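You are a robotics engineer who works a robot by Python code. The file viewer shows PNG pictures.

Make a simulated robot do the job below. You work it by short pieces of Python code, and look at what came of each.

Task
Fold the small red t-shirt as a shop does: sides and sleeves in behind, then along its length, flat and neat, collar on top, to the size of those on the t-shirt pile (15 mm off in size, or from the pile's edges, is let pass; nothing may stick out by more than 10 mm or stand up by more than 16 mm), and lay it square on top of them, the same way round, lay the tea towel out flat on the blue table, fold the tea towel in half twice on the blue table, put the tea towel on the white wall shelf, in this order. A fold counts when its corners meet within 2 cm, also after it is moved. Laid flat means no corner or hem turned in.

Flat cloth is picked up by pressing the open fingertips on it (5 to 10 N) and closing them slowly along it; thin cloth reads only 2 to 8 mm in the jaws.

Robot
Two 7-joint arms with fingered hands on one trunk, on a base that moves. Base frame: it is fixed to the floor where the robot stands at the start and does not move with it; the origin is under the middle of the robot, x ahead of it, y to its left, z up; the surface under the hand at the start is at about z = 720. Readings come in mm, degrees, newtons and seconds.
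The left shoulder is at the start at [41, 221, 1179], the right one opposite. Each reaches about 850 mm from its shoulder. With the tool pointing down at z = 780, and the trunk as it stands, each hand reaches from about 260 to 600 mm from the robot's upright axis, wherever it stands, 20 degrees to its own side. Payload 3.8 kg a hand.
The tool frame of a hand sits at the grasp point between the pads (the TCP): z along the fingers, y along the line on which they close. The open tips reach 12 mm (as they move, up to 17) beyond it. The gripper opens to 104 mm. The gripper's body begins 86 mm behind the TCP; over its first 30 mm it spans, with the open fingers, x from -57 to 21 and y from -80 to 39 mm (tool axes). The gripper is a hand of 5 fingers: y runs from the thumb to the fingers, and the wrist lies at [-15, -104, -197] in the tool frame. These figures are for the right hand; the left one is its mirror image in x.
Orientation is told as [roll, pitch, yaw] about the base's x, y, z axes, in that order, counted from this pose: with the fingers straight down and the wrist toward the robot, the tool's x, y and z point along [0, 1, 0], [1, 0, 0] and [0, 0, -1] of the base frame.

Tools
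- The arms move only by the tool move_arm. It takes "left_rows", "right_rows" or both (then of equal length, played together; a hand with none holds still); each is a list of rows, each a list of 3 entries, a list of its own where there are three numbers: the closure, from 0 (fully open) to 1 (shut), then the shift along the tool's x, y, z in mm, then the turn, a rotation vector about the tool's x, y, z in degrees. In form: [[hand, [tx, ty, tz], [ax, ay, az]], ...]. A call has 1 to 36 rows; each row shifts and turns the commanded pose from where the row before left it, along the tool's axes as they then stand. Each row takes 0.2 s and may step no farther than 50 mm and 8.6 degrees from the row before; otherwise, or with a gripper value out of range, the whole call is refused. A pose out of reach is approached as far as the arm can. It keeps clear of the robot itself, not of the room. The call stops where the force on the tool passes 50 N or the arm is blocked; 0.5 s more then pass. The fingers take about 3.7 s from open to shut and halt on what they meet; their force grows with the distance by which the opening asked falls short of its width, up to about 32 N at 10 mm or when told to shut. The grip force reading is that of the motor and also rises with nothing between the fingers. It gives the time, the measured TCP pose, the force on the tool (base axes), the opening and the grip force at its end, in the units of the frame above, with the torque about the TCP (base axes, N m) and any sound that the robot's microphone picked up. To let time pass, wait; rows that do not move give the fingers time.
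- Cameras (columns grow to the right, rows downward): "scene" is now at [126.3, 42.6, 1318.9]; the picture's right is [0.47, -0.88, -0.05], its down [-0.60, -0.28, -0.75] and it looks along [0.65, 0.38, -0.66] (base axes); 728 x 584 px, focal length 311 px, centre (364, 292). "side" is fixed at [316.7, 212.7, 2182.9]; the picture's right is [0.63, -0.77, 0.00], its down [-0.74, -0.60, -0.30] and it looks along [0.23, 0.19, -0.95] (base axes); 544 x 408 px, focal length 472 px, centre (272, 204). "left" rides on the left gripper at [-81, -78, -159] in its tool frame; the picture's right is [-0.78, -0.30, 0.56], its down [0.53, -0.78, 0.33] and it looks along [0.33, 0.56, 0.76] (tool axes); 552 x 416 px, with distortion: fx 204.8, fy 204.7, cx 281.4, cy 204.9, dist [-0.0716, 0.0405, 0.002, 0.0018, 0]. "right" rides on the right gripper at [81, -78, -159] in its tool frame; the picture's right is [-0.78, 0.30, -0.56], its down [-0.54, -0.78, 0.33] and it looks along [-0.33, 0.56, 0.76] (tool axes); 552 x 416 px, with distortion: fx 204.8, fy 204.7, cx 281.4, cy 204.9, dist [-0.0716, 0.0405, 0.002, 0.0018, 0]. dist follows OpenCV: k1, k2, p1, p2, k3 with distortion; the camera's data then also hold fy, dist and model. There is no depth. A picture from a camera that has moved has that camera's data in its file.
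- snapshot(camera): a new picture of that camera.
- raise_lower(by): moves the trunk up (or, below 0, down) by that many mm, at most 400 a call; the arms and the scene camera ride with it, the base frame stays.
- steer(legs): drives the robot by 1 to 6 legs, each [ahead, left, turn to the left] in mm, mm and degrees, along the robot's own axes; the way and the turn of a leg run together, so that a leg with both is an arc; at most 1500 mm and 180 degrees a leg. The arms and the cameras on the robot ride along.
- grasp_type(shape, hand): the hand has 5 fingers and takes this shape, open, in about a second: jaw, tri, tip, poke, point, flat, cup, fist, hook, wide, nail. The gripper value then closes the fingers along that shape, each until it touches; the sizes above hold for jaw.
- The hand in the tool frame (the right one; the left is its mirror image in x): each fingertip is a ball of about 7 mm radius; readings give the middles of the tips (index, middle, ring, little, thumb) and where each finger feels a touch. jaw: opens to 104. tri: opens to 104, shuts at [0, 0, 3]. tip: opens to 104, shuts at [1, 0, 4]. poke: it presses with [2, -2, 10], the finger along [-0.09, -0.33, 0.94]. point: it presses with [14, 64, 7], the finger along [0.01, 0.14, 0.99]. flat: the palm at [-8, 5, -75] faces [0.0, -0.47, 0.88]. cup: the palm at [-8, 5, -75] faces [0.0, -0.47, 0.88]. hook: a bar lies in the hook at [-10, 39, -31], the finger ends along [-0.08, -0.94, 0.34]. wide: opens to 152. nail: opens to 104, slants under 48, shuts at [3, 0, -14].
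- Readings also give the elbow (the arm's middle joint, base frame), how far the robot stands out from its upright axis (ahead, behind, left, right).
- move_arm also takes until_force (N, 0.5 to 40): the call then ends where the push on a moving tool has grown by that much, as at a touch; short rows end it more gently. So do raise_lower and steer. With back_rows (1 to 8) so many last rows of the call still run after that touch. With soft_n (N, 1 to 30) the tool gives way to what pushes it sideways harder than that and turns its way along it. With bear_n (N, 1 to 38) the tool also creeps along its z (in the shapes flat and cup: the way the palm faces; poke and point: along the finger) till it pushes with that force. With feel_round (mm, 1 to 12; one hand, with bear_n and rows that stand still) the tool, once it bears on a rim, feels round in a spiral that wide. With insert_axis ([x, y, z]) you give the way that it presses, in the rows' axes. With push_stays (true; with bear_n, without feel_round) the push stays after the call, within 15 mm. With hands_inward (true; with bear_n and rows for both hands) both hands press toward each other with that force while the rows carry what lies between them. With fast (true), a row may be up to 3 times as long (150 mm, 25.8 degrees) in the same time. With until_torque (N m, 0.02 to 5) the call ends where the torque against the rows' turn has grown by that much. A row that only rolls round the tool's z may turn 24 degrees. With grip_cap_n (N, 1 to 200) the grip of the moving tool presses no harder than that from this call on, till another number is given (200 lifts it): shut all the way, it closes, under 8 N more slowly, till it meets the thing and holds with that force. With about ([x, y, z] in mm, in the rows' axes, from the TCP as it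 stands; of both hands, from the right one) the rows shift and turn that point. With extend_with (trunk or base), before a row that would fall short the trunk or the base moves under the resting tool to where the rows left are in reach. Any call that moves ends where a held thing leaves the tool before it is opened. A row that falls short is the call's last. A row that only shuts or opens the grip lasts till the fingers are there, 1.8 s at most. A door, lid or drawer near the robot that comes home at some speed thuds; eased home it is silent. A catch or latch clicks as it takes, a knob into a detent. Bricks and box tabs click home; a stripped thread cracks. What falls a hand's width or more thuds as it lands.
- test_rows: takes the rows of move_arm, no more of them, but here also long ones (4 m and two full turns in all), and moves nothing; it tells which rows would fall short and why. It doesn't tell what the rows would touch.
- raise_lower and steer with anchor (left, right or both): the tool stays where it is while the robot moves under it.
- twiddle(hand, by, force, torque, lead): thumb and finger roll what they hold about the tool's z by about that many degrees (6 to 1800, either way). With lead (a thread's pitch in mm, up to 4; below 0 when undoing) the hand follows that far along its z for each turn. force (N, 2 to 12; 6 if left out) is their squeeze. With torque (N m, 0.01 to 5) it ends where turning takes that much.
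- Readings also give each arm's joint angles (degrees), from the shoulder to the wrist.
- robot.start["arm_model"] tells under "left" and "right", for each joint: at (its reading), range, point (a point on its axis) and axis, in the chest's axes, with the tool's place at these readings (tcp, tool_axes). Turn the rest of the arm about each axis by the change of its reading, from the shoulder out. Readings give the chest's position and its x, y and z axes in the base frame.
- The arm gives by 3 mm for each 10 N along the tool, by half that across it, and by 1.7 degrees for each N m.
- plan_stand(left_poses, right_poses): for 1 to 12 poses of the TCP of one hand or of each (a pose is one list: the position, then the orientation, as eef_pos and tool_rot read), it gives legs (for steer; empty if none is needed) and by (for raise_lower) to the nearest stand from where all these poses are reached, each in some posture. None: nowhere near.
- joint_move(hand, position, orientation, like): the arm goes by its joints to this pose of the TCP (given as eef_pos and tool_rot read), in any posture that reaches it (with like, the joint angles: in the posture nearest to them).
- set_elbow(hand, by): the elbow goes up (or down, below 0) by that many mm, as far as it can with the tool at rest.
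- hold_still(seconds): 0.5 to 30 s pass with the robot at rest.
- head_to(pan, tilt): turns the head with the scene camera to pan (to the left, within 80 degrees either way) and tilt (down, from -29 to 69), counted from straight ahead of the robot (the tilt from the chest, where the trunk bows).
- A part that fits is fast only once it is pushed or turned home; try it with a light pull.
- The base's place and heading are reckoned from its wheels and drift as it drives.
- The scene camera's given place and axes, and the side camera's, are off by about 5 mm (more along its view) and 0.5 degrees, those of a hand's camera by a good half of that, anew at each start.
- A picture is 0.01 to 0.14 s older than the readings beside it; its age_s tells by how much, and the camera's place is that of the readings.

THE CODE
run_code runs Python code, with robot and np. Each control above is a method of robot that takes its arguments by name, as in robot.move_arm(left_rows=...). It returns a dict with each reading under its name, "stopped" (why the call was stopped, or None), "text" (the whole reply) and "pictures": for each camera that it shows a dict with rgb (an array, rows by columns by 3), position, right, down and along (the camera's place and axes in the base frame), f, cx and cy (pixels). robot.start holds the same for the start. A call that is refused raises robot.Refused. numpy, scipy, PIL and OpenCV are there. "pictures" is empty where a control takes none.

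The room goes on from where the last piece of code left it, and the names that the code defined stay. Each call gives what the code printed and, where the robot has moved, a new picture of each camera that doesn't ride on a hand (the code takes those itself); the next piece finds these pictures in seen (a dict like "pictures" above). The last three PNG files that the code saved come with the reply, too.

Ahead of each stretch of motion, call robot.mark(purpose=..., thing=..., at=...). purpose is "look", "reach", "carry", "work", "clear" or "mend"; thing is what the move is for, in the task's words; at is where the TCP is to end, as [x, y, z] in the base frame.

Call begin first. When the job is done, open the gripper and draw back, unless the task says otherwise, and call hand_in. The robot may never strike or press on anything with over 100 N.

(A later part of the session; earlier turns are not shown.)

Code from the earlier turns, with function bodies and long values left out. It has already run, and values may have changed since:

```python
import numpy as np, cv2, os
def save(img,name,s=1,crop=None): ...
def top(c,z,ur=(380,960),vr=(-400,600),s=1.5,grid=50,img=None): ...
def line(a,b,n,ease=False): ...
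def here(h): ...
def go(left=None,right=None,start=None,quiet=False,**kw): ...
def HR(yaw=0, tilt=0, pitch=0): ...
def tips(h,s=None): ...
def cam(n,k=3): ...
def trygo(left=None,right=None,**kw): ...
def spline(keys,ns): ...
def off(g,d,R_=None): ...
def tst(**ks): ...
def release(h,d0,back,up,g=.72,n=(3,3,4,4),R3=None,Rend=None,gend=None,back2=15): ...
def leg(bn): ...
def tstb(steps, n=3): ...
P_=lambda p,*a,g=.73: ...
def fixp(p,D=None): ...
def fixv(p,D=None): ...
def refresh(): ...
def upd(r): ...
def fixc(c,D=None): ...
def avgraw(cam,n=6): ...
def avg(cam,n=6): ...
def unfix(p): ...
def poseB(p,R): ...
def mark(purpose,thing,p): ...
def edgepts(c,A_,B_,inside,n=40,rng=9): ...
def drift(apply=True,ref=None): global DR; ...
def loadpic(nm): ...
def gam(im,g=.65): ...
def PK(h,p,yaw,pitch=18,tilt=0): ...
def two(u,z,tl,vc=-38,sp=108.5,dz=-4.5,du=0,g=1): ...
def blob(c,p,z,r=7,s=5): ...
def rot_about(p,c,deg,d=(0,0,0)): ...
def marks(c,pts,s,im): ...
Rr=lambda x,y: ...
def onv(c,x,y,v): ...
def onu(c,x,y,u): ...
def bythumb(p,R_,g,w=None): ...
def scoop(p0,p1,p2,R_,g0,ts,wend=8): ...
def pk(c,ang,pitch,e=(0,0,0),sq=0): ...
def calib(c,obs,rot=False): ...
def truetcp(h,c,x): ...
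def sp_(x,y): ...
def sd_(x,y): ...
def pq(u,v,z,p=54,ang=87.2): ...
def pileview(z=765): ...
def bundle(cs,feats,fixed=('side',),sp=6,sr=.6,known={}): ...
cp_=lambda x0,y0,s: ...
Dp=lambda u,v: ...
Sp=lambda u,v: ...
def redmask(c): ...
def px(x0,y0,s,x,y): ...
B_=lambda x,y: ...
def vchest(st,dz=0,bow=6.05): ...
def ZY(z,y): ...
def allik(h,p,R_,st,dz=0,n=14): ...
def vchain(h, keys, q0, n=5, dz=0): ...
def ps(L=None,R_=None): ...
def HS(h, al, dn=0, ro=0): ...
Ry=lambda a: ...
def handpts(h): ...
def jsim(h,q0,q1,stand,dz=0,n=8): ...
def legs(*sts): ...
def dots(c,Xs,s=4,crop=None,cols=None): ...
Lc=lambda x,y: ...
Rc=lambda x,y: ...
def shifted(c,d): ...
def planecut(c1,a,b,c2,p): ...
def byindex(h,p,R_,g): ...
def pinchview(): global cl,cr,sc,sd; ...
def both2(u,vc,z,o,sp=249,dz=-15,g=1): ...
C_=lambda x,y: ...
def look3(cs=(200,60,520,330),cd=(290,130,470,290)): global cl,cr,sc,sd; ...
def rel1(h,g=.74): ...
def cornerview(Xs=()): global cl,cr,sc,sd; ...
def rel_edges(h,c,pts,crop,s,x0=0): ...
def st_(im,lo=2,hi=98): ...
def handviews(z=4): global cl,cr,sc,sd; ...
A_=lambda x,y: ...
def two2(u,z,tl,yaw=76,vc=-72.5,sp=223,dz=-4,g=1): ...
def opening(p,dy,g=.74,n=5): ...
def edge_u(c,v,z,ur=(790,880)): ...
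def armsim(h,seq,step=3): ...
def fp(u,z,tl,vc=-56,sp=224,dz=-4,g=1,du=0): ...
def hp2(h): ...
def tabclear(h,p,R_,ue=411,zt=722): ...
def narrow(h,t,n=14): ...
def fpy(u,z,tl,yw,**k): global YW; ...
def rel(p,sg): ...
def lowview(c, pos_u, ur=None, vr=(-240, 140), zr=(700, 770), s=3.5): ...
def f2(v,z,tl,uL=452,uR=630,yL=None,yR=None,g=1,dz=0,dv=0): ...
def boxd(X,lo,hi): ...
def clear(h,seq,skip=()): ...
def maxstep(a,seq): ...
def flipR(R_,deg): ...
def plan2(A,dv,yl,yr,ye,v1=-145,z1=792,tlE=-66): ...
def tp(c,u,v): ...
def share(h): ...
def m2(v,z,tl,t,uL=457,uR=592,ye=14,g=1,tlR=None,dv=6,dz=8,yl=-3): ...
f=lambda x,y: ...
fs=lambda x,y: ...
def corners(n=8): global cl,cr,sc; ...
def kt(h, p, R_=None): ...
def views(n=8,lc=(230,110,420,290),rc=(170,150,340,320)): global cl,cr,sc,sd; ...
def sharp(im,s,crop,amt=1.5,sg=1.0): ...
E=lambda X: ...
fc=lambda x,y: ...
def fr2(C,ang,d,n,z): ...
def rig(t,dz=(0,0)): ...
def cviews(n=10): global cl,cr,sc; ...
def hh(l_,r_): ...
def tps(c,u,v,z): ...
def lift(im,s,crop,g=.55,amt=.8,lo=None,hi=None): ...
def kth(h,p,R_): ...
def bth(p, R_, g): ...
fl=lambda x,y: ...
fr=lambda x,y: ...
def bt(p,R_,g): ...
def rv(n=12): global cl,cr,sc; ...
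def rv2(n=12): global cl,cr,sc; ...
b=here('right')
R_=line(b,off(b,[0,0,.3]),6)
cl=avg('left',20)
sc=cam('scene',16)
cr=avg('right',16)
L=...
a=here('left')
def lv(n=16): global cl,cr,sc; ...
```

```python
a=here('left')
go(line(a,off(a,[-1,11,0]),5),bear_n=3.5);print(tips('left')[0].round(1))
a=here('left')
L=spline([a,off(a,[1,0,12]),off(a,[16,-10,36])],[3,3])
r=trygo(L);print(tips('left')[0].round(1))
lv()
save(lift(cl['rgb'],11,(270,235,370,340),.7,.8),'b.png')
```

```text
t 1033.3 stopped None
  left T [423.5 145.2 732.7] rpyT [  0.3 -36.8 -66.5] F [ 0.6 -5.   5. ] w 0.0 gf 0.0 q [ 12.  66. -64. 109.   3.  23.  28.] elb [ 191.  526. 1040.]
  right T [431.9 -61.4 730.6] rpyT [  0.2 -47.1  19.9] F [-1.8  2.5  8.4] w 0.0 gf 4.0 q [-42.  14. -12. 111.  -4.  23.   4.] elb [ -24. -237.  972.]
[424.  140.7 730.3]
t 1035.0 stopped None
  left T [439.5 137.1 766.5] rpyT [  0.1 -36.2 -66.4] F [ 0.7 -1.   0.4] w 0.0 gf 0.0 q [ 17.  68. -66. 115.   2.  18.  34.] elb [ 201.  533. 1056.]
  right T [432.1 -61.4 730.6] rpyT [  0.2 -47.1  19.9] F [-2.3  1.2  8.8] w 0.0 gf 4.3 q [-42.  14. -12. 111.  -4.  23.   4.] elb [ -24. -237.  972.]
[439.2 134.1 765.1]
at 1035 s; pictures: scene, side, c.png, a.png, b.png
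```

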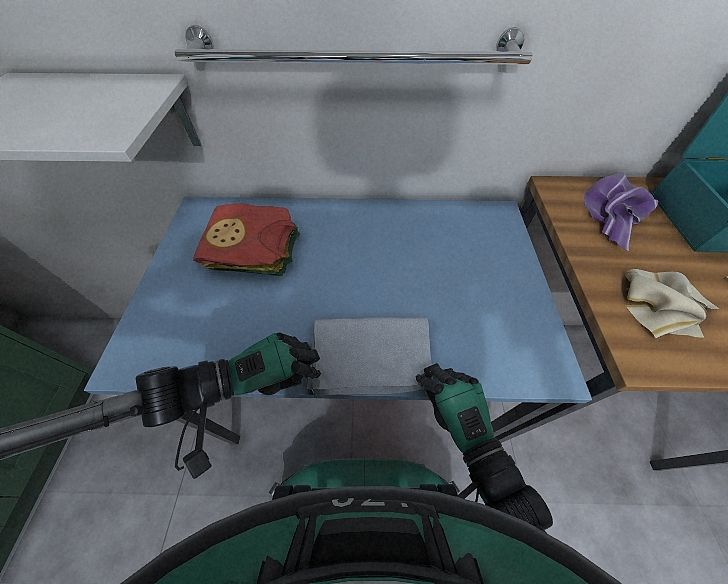

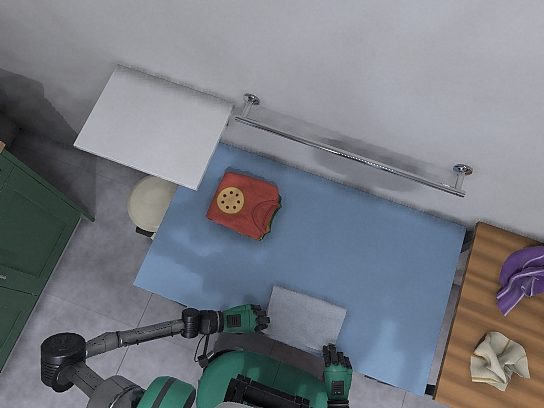

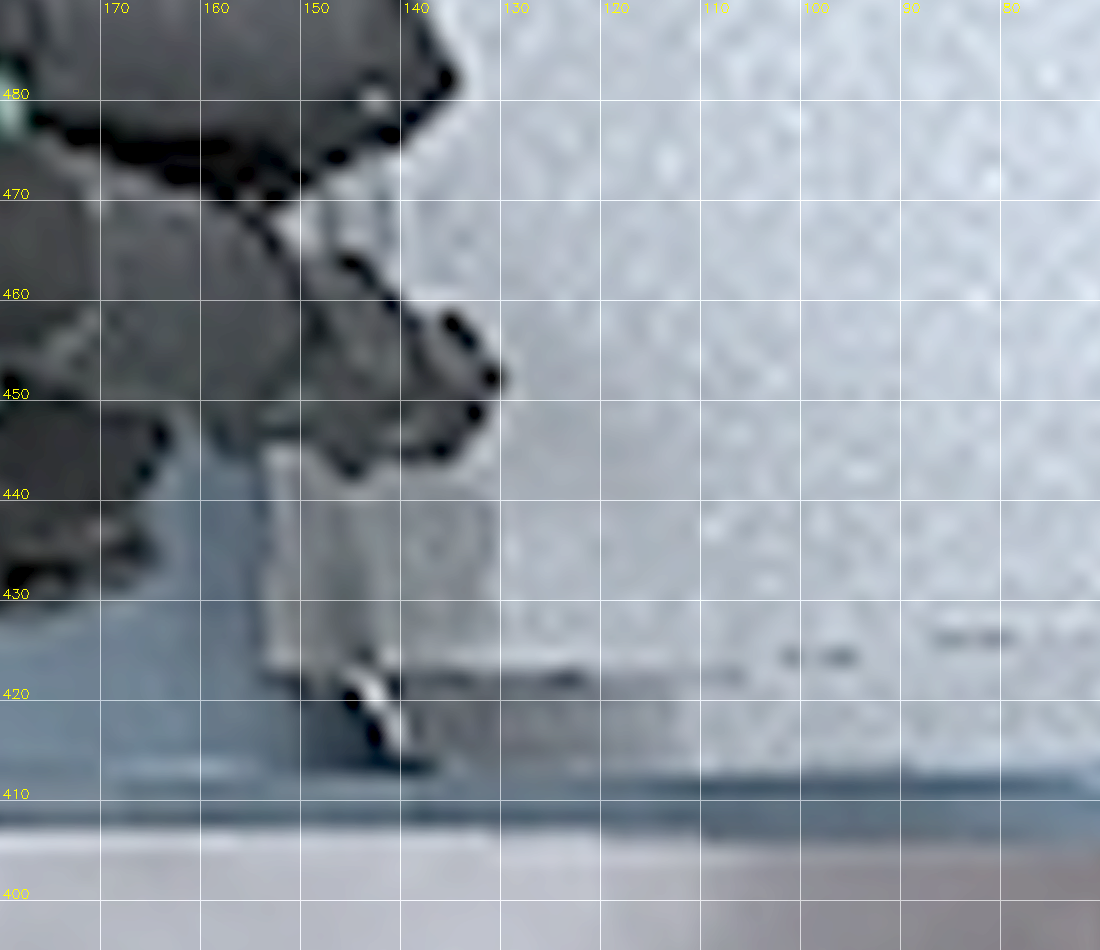

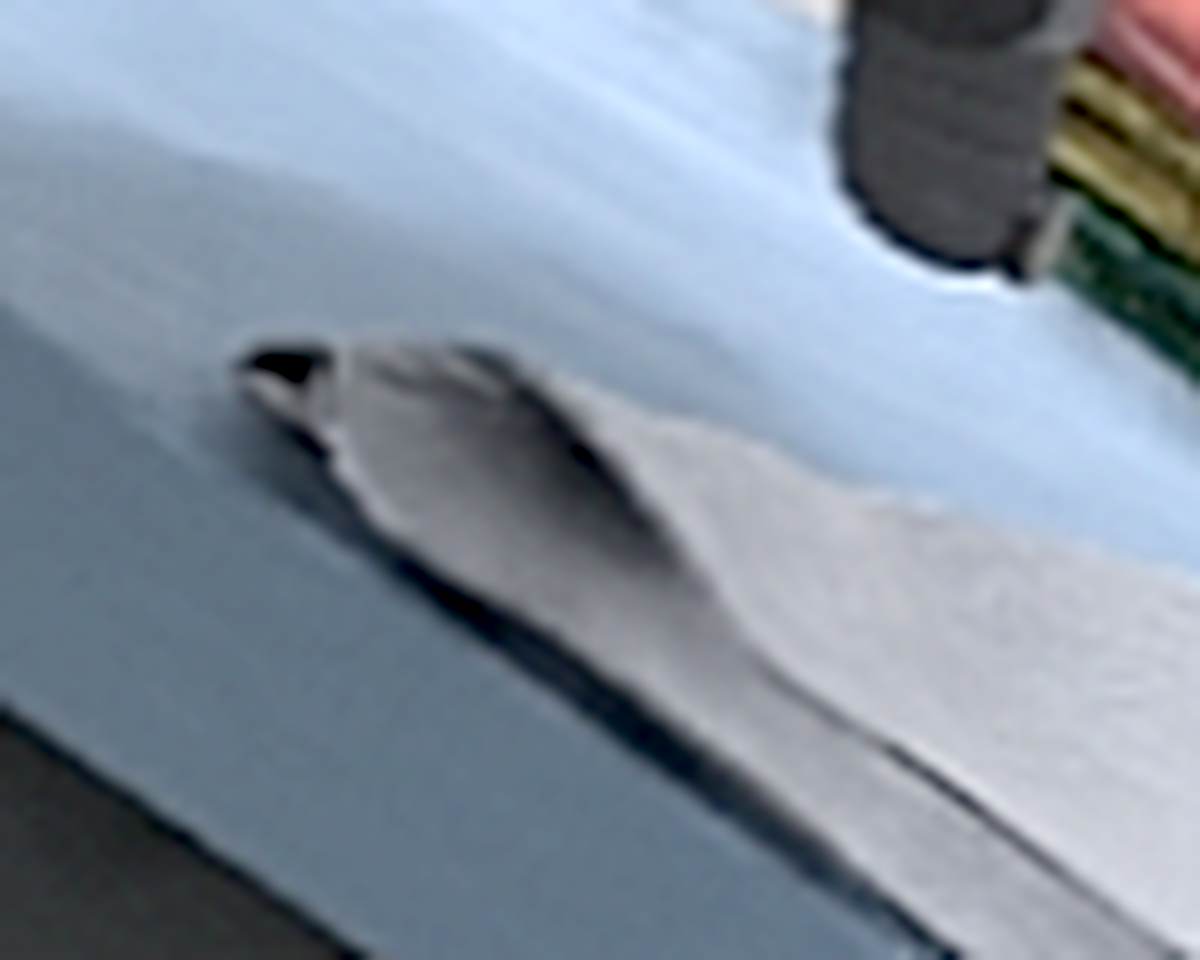

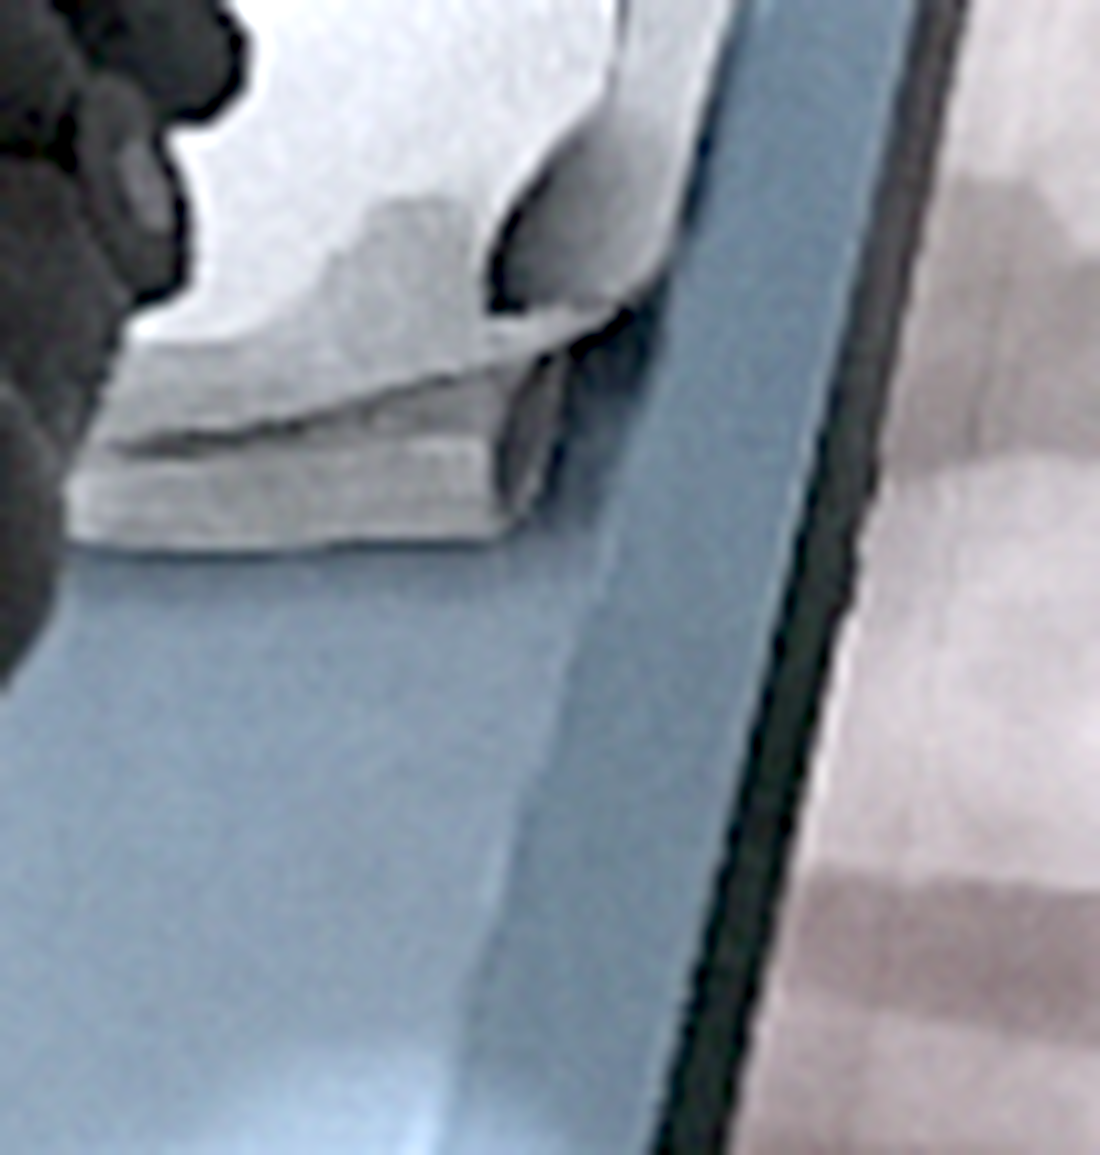

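```python
a=here('left');RL_=HR(-66,0,36)
L=spline([a,kt('left',[458,50,772],RL_),kt('left',[466,-22,756],RL_),kt('left',[466,-26,732.5],RL_)],[4,4,4])
mark('work','tea towel: hold the layers',L[-1][0])
r=trygo(L)
a=here('left');go([a]*3,bear_n=4,push_stays=True);print(tips('left')[0].round(1),tips('right').round(1)[[0,1,4]])
def rv(n=12):
    global cl,cr,sc
    cr=avg('right',n);cl=avg('left',n);sc=cam('scene',n)
    save(lift(cl['rgb'],11,(270,165,375,265),.7,.7),'b.png');save(lift(cr['rgb'],11,(205,195,315,300),.7,.7),'a.png')
    save(lift(top(sc,726,(395,585),(-110,50),6,10),1,(0,0,960,1140),.7,0),'c.png')
rv()
```

```text
t 1037.8 stopped None
  left T [467.3 -23.1 734.5] rpyT [  0.1 -36.3 -65.9] F [ 0.7 -1.   1.5] w 0.0 gf 0.2 q [ 26.  39. -74. 102.  -3.   2.  34.] elb [255. 434. 958.]
  right T [432.1 -61.5 730.6] rpyT [  0.2 -47.1  20. ] F [-1.9  1.3  8.4] w 0.0 gf 4.7 q [-42.  14. -12. 111.  -4.  23.   4.] elb [ -24. -237.  972.]
t 1038.6 stopped None
  left T [467.4 -22.8 733.8] rpyT [  0.  -36.4 -65.9] F [ 0.3 -0.6  3.3] w 0.0 gf 0.1 q [ 26.  39. -74. 102.  -3.   2.  34.] elb [256. 434. 957.]
  right T [432.  -61.4 730.6] rpyT [  0.2 -47.1  20. ] F [-1.9  1.3  8.7] w 0.0 gf 4.2 q [-42.  14. -12. 111.  -4.  23.   4.] elb [ -24. -237.  972.]
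[467.2 -25.8 732.4] [[433.4 -51.3 729.8]
 [440.5 -67.7 729.8]
 [430.7 -61.7 723.9]]
at 1039 s; pictures: scene, side, b.png, a.png, c.png
```

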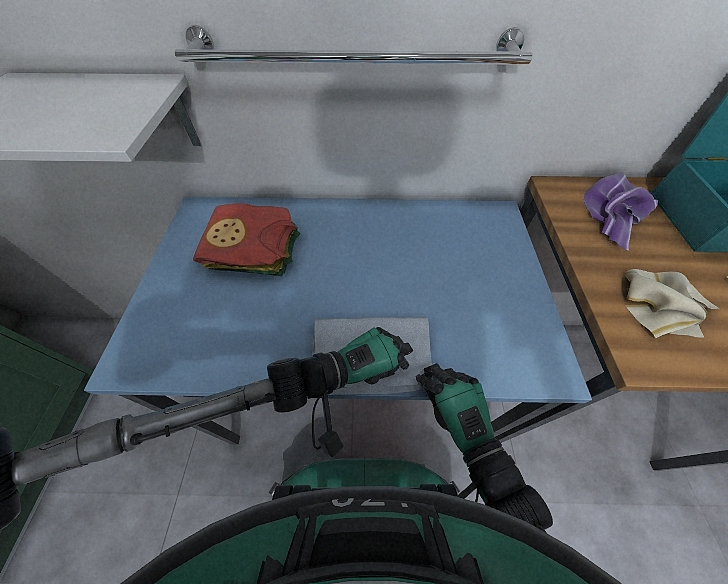

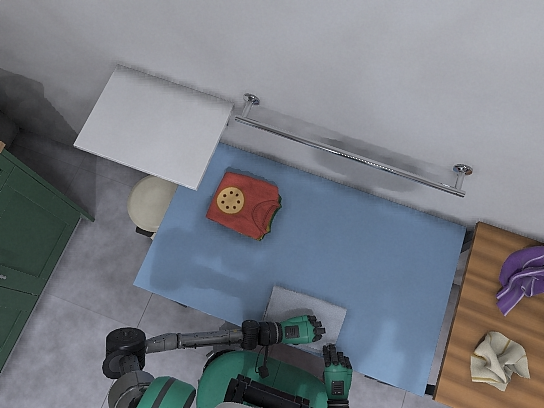

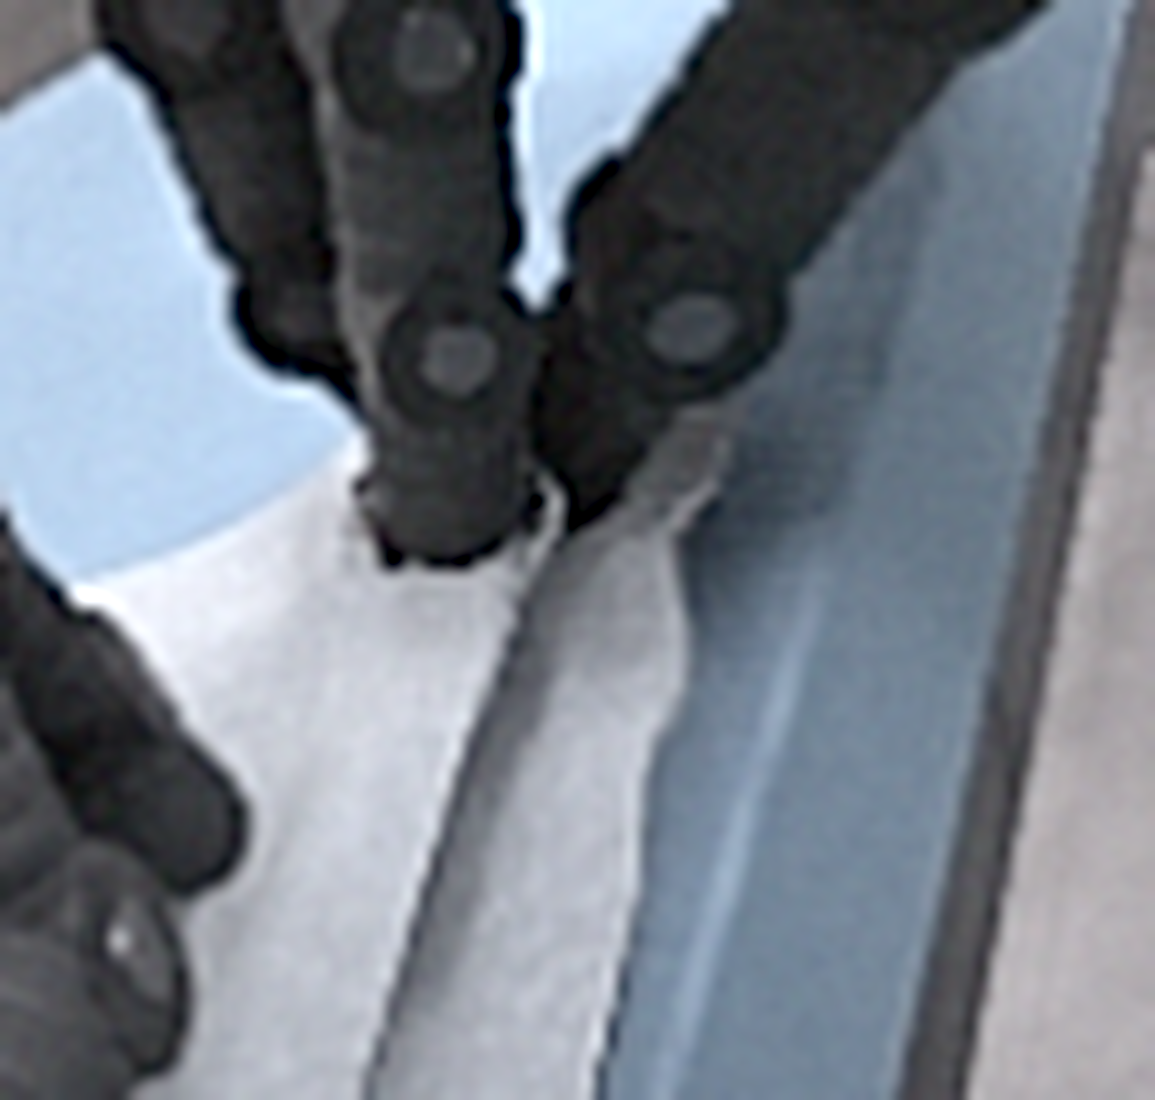

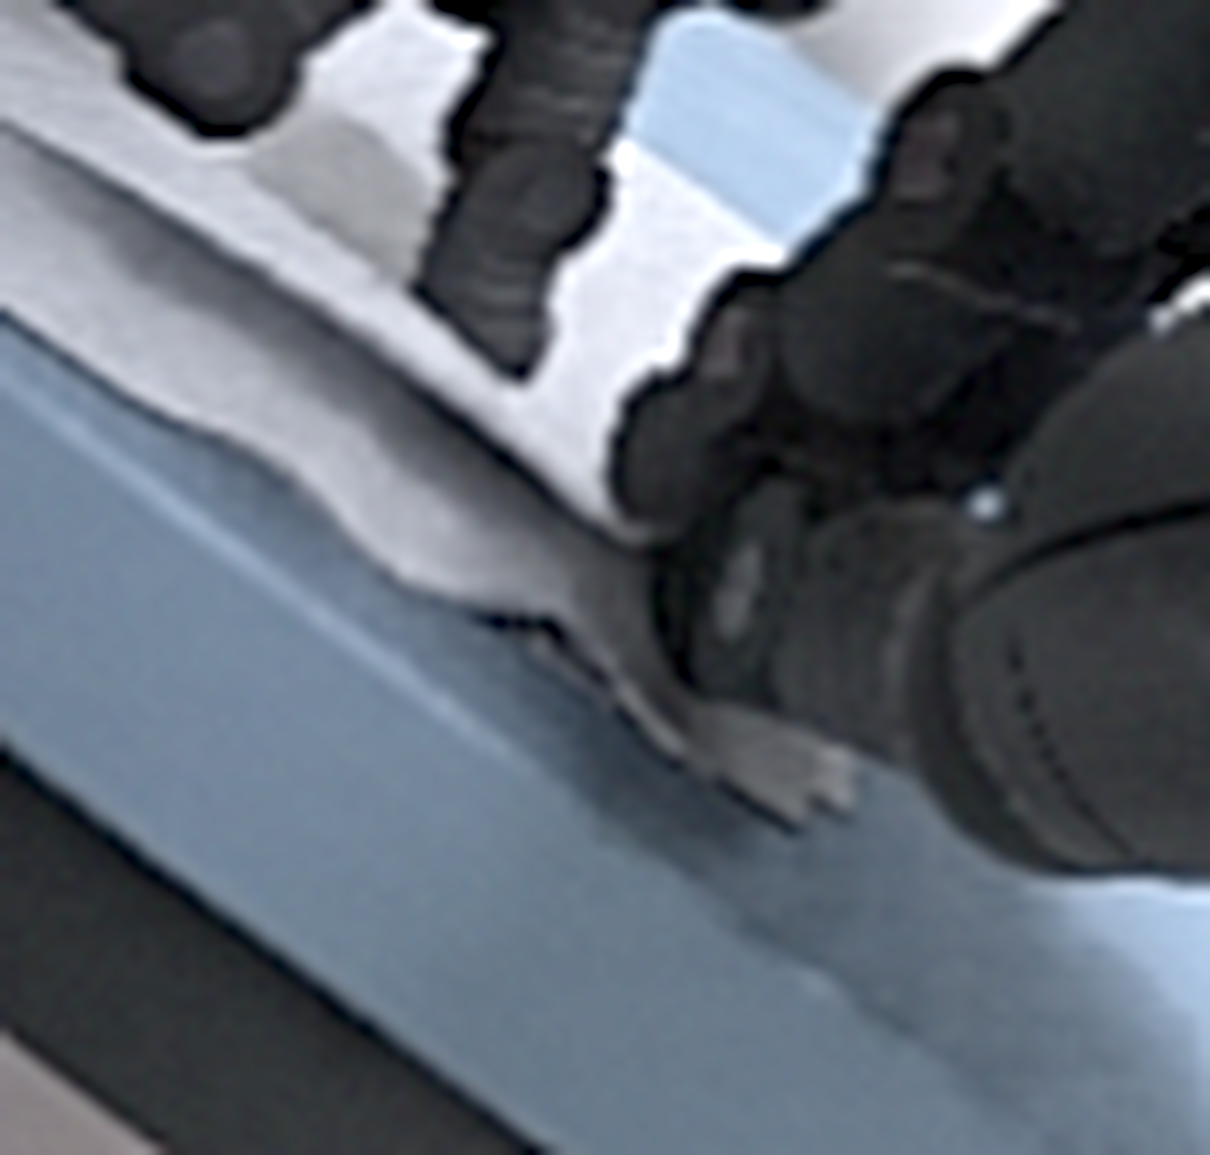

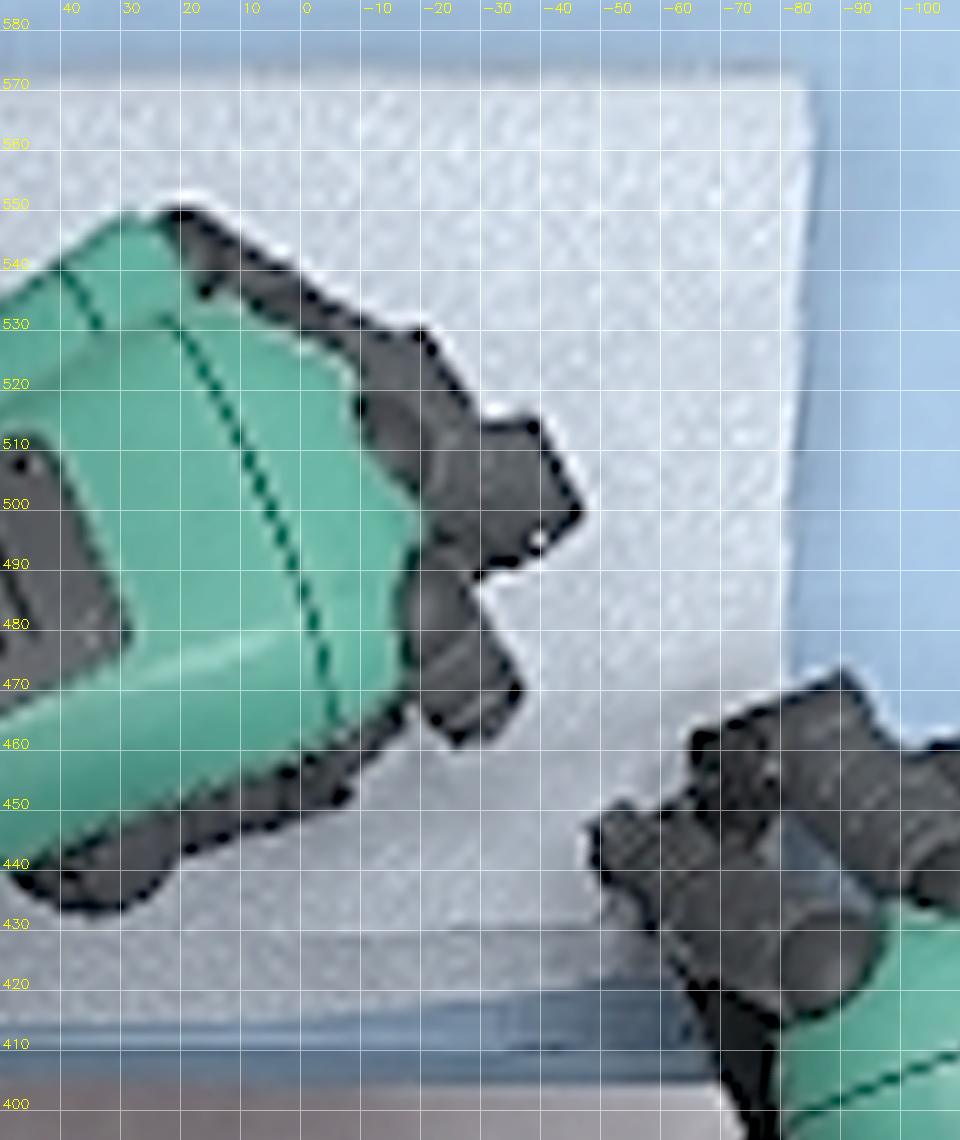

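```python
b=here('right');R1=b[1];R2=HR(16,0,40);R3=HR(8,0,24)
p0=np.array([430.5,-62.5,731.])
S=line(b,(b[0]+[-1,0,7],R1,1.),2)
S+=[bt(p0+np.array([-2,0,0])*t,R1,round(1-.22*t,3)) for t in np.arange(1,5)/4]
S+=spline([S[-1],bt([412,-66,733],R2,.72),bt([384,-70,733],R3,.5)],[3,5])
print(maxstep(b,S))
mark('clear','tea towel: top corner',S[-1][0])
r=trygo(right=S);print(tips('right').round(1)[[0,1,4]])
rv(16)
save(lift(cr['rgb'],11,(225,190,335,295),.7,.7),'a.png')
```

```text
(np.float64(5.1), np.float64(3.6))
t 1041.9 stopped None
  left T [467.8 -23.5 733.1] rpyT [  0.  -36.4 -65.8] F [ 1.  -1.7  3.5] w 0.0 gf 0.0 q [ 26.  39. -74. 102.  -4.   2.  34.] elb [256. 434. 957.]
  right T [413.1 -65.9 745.4] rpyT [ -0.3 -23.6   8.1] F [-0.3  0.7  0.4] w 49.9 gf 0.1 q [-52.  -4. -12. 130.  -9. -13.  -4.] elb [ -62. -148. 1004.]
[[443.  -52.1 755.3]
 [445.9 -70.7 755. ]
 [384.2 -70.1 729.8]]
at 1042 s; pictures: scene, side, b.png, c.png, a.png
```

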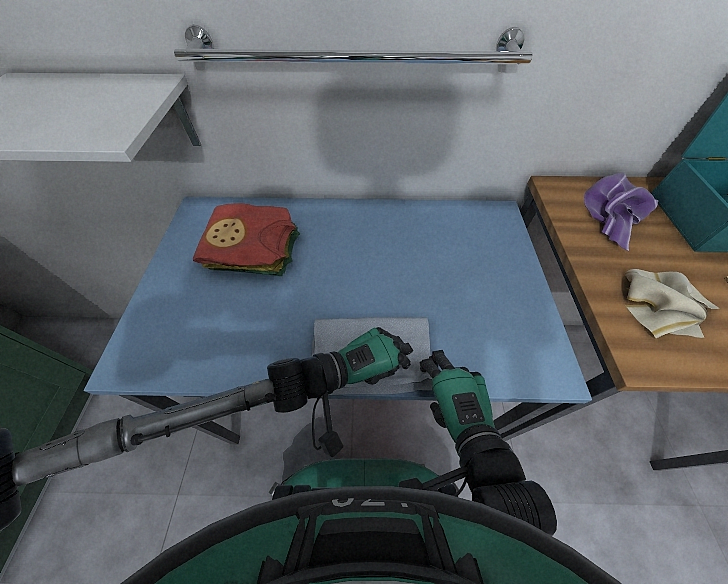

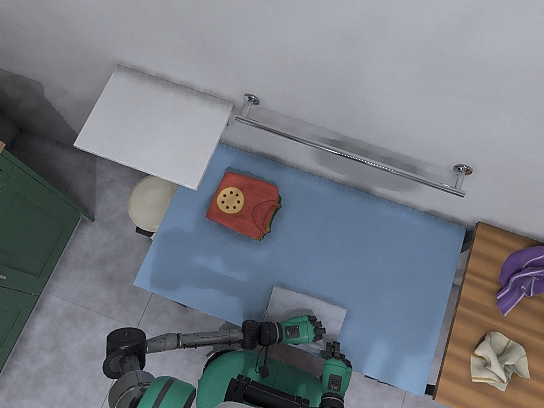

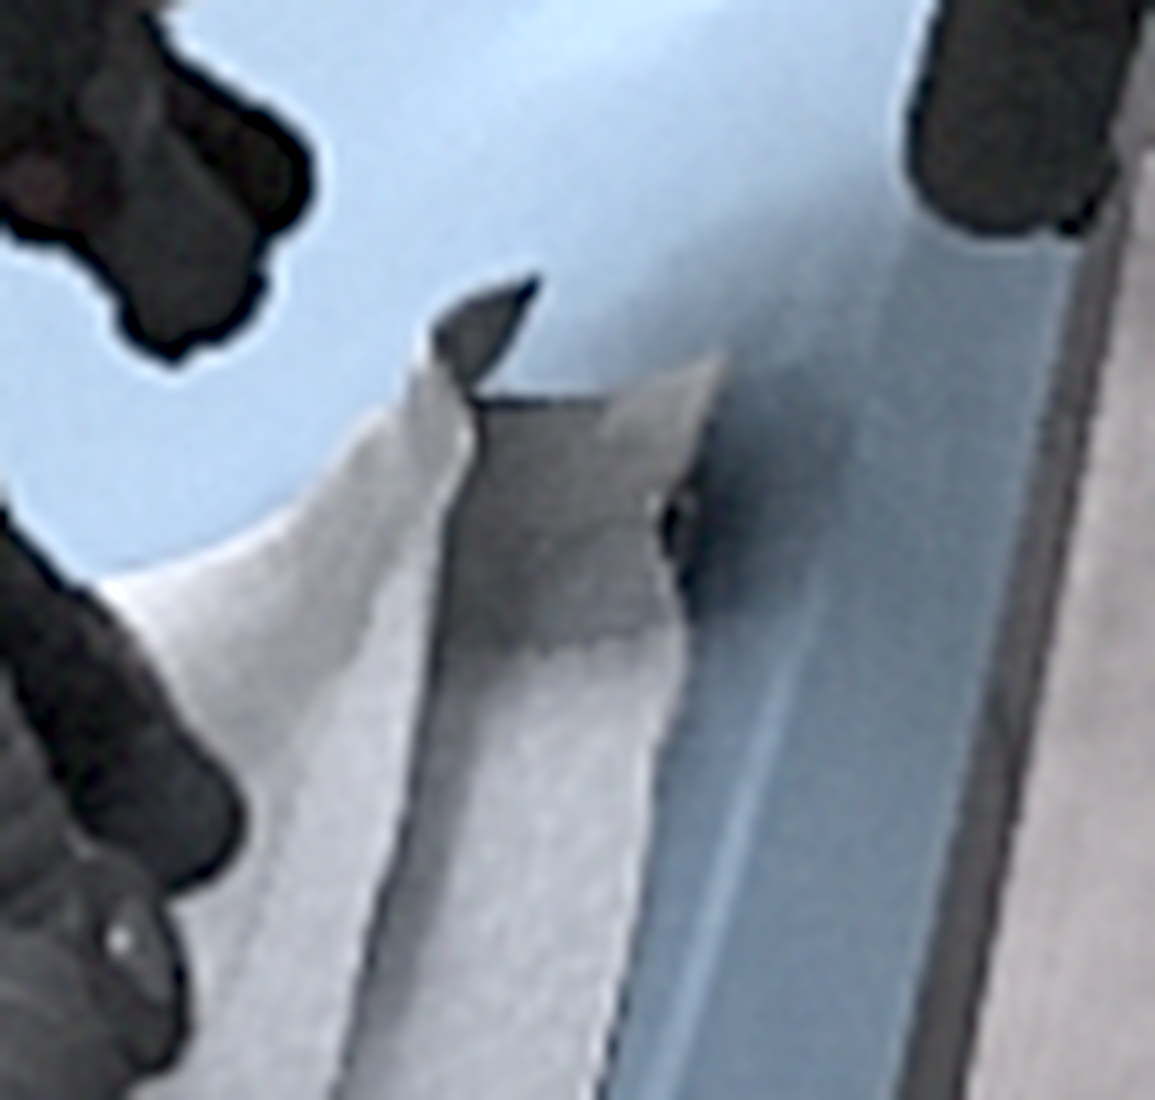

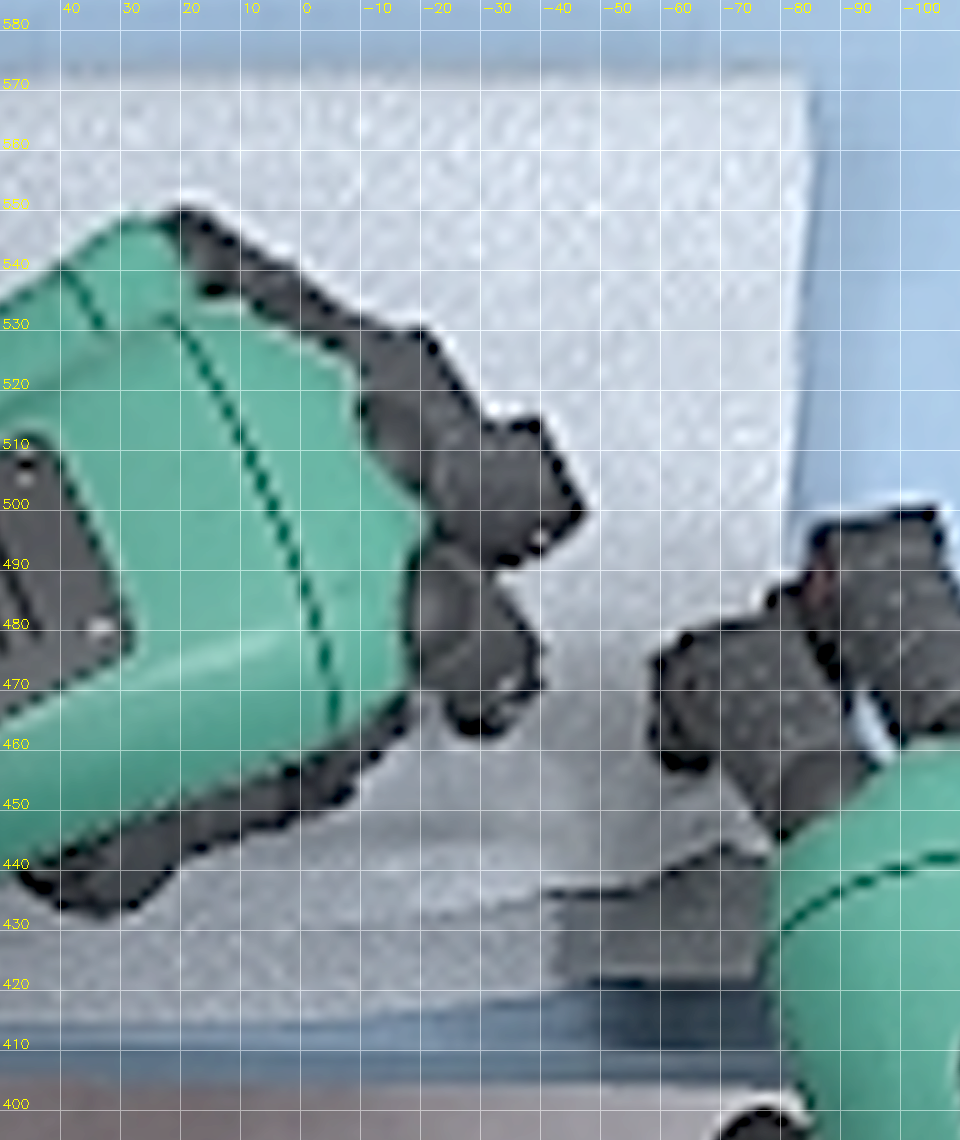

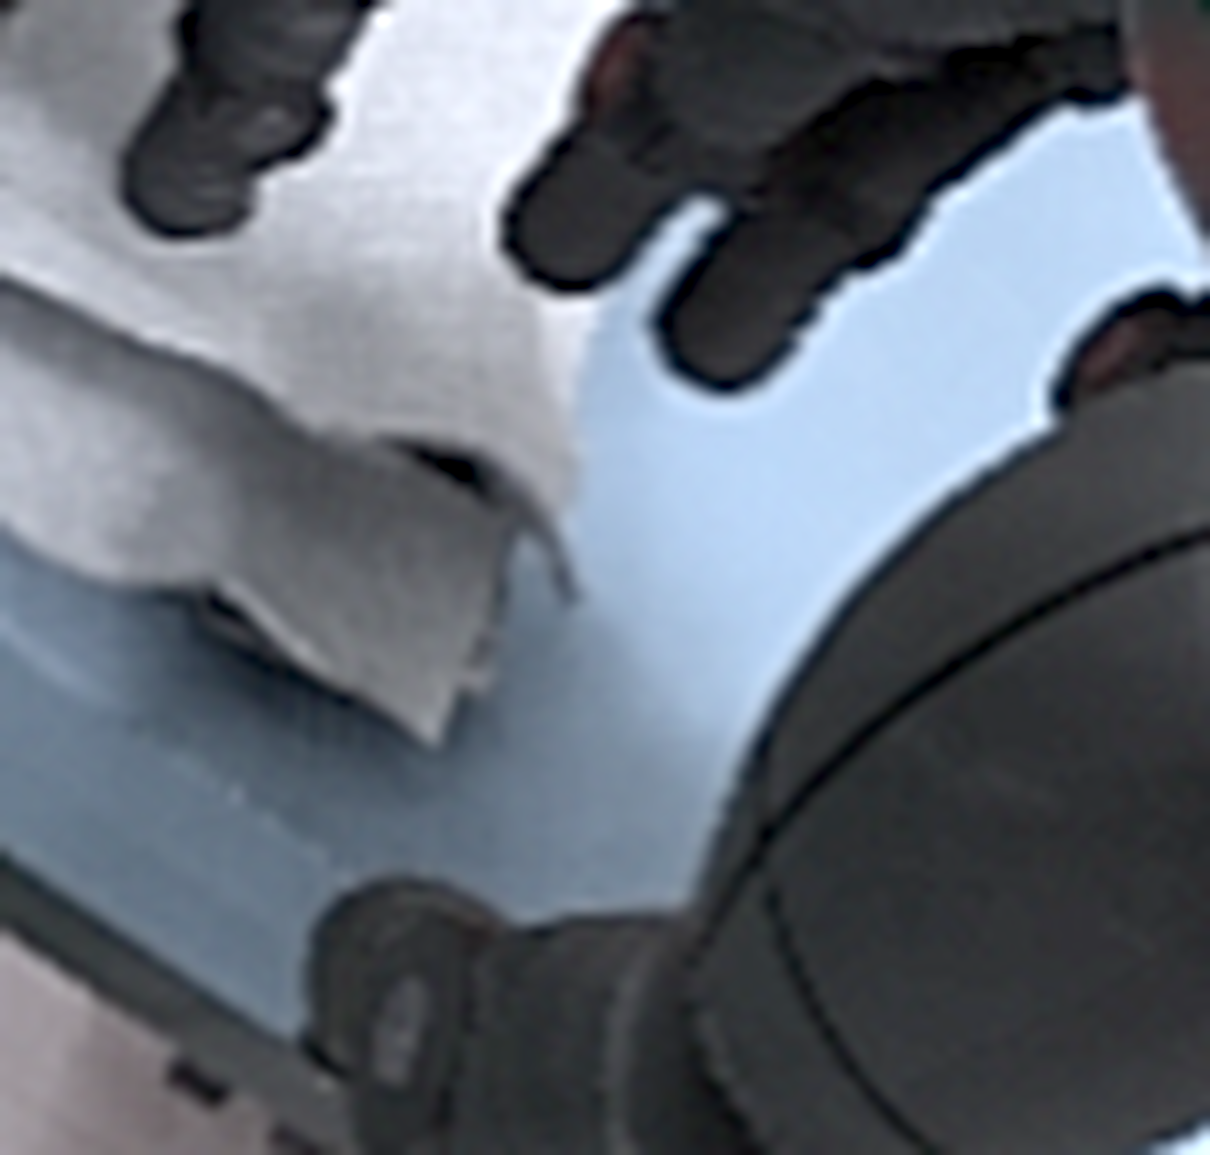

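```python
b=here('right')
def bf(p,R_,g=.5):
    a=here('right');t=a[1].T@(tips('right')[:2].mean(0)-a[0]);return (np.array(p,float)-R_@t,R_,g)
RR_=HR(12,0,26)
S=spline([b,bf([453,-63,740],RR_),bf([449,-64,727],RR_),bf([438,-65,725.5],RR_),bf([428,-66,724.5],RR_)],[3,3,3,3])
print(clear('right',S))
mark('work','tea towel: press the corners flat',S[-1][0])
r=trygo(right=S)
if r:
    b=here('right');go(right=[off(b,[0,0,-2.5])]*3)
print(tips('right').round(1)[[0,1,4]])
rv(12)
save(lift(cr['rgb'],11,(225,170,335,275),.7,.7),'a.png')
```

```text
{'table': (-15, 6, 0)}
t 1044.7 stopped None
  left T [467.4 -23.7 735.3] rpyT [  0.  -36.4 -65.8] F [ 0.5 -0.9  6. ] w 0.0 gf 0.2 q [ 26.  39. -74. 103.  -3.   2.  34.] elb [256. 435. 958.]
  right T [397.3 -73.3 714. ] rpyT [  0.1 -25.9  11.8] F [-0.3  0.7  0.9] w 51.9 gf 0.1 q [-51.   4. -10. 124.  -5.  -4.  -2.] elb [ -59. -188. 1000.]
t 1045.9 stopped None
  left T [467.5 -23.  735.3] rpyT [  0.  -36.4 -65.8] F [ 0.5 -1.5  4.9] w 0.0 gf 0.0 q [ 26.  39. -74. 102.  -3.   2.  34.] elb [256. 435. 958.]
  right T [398.2 -72.7 712. ] rpyT [  0.2 -26.2  11.8] F [0.2 0.8 2.8] w 52.3 gf 0.1 q [-51.   4. -10. 123.  -5.  -4.  -2.] elb [ -58. -188.  999.]
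[[427.9 -57.3 723.9]
 [430.8 -75.4 723. ]
 [369.1 -78.  694.3]]
at 1046 s; pictures: scene, side, b.png, c.png, a.png
```

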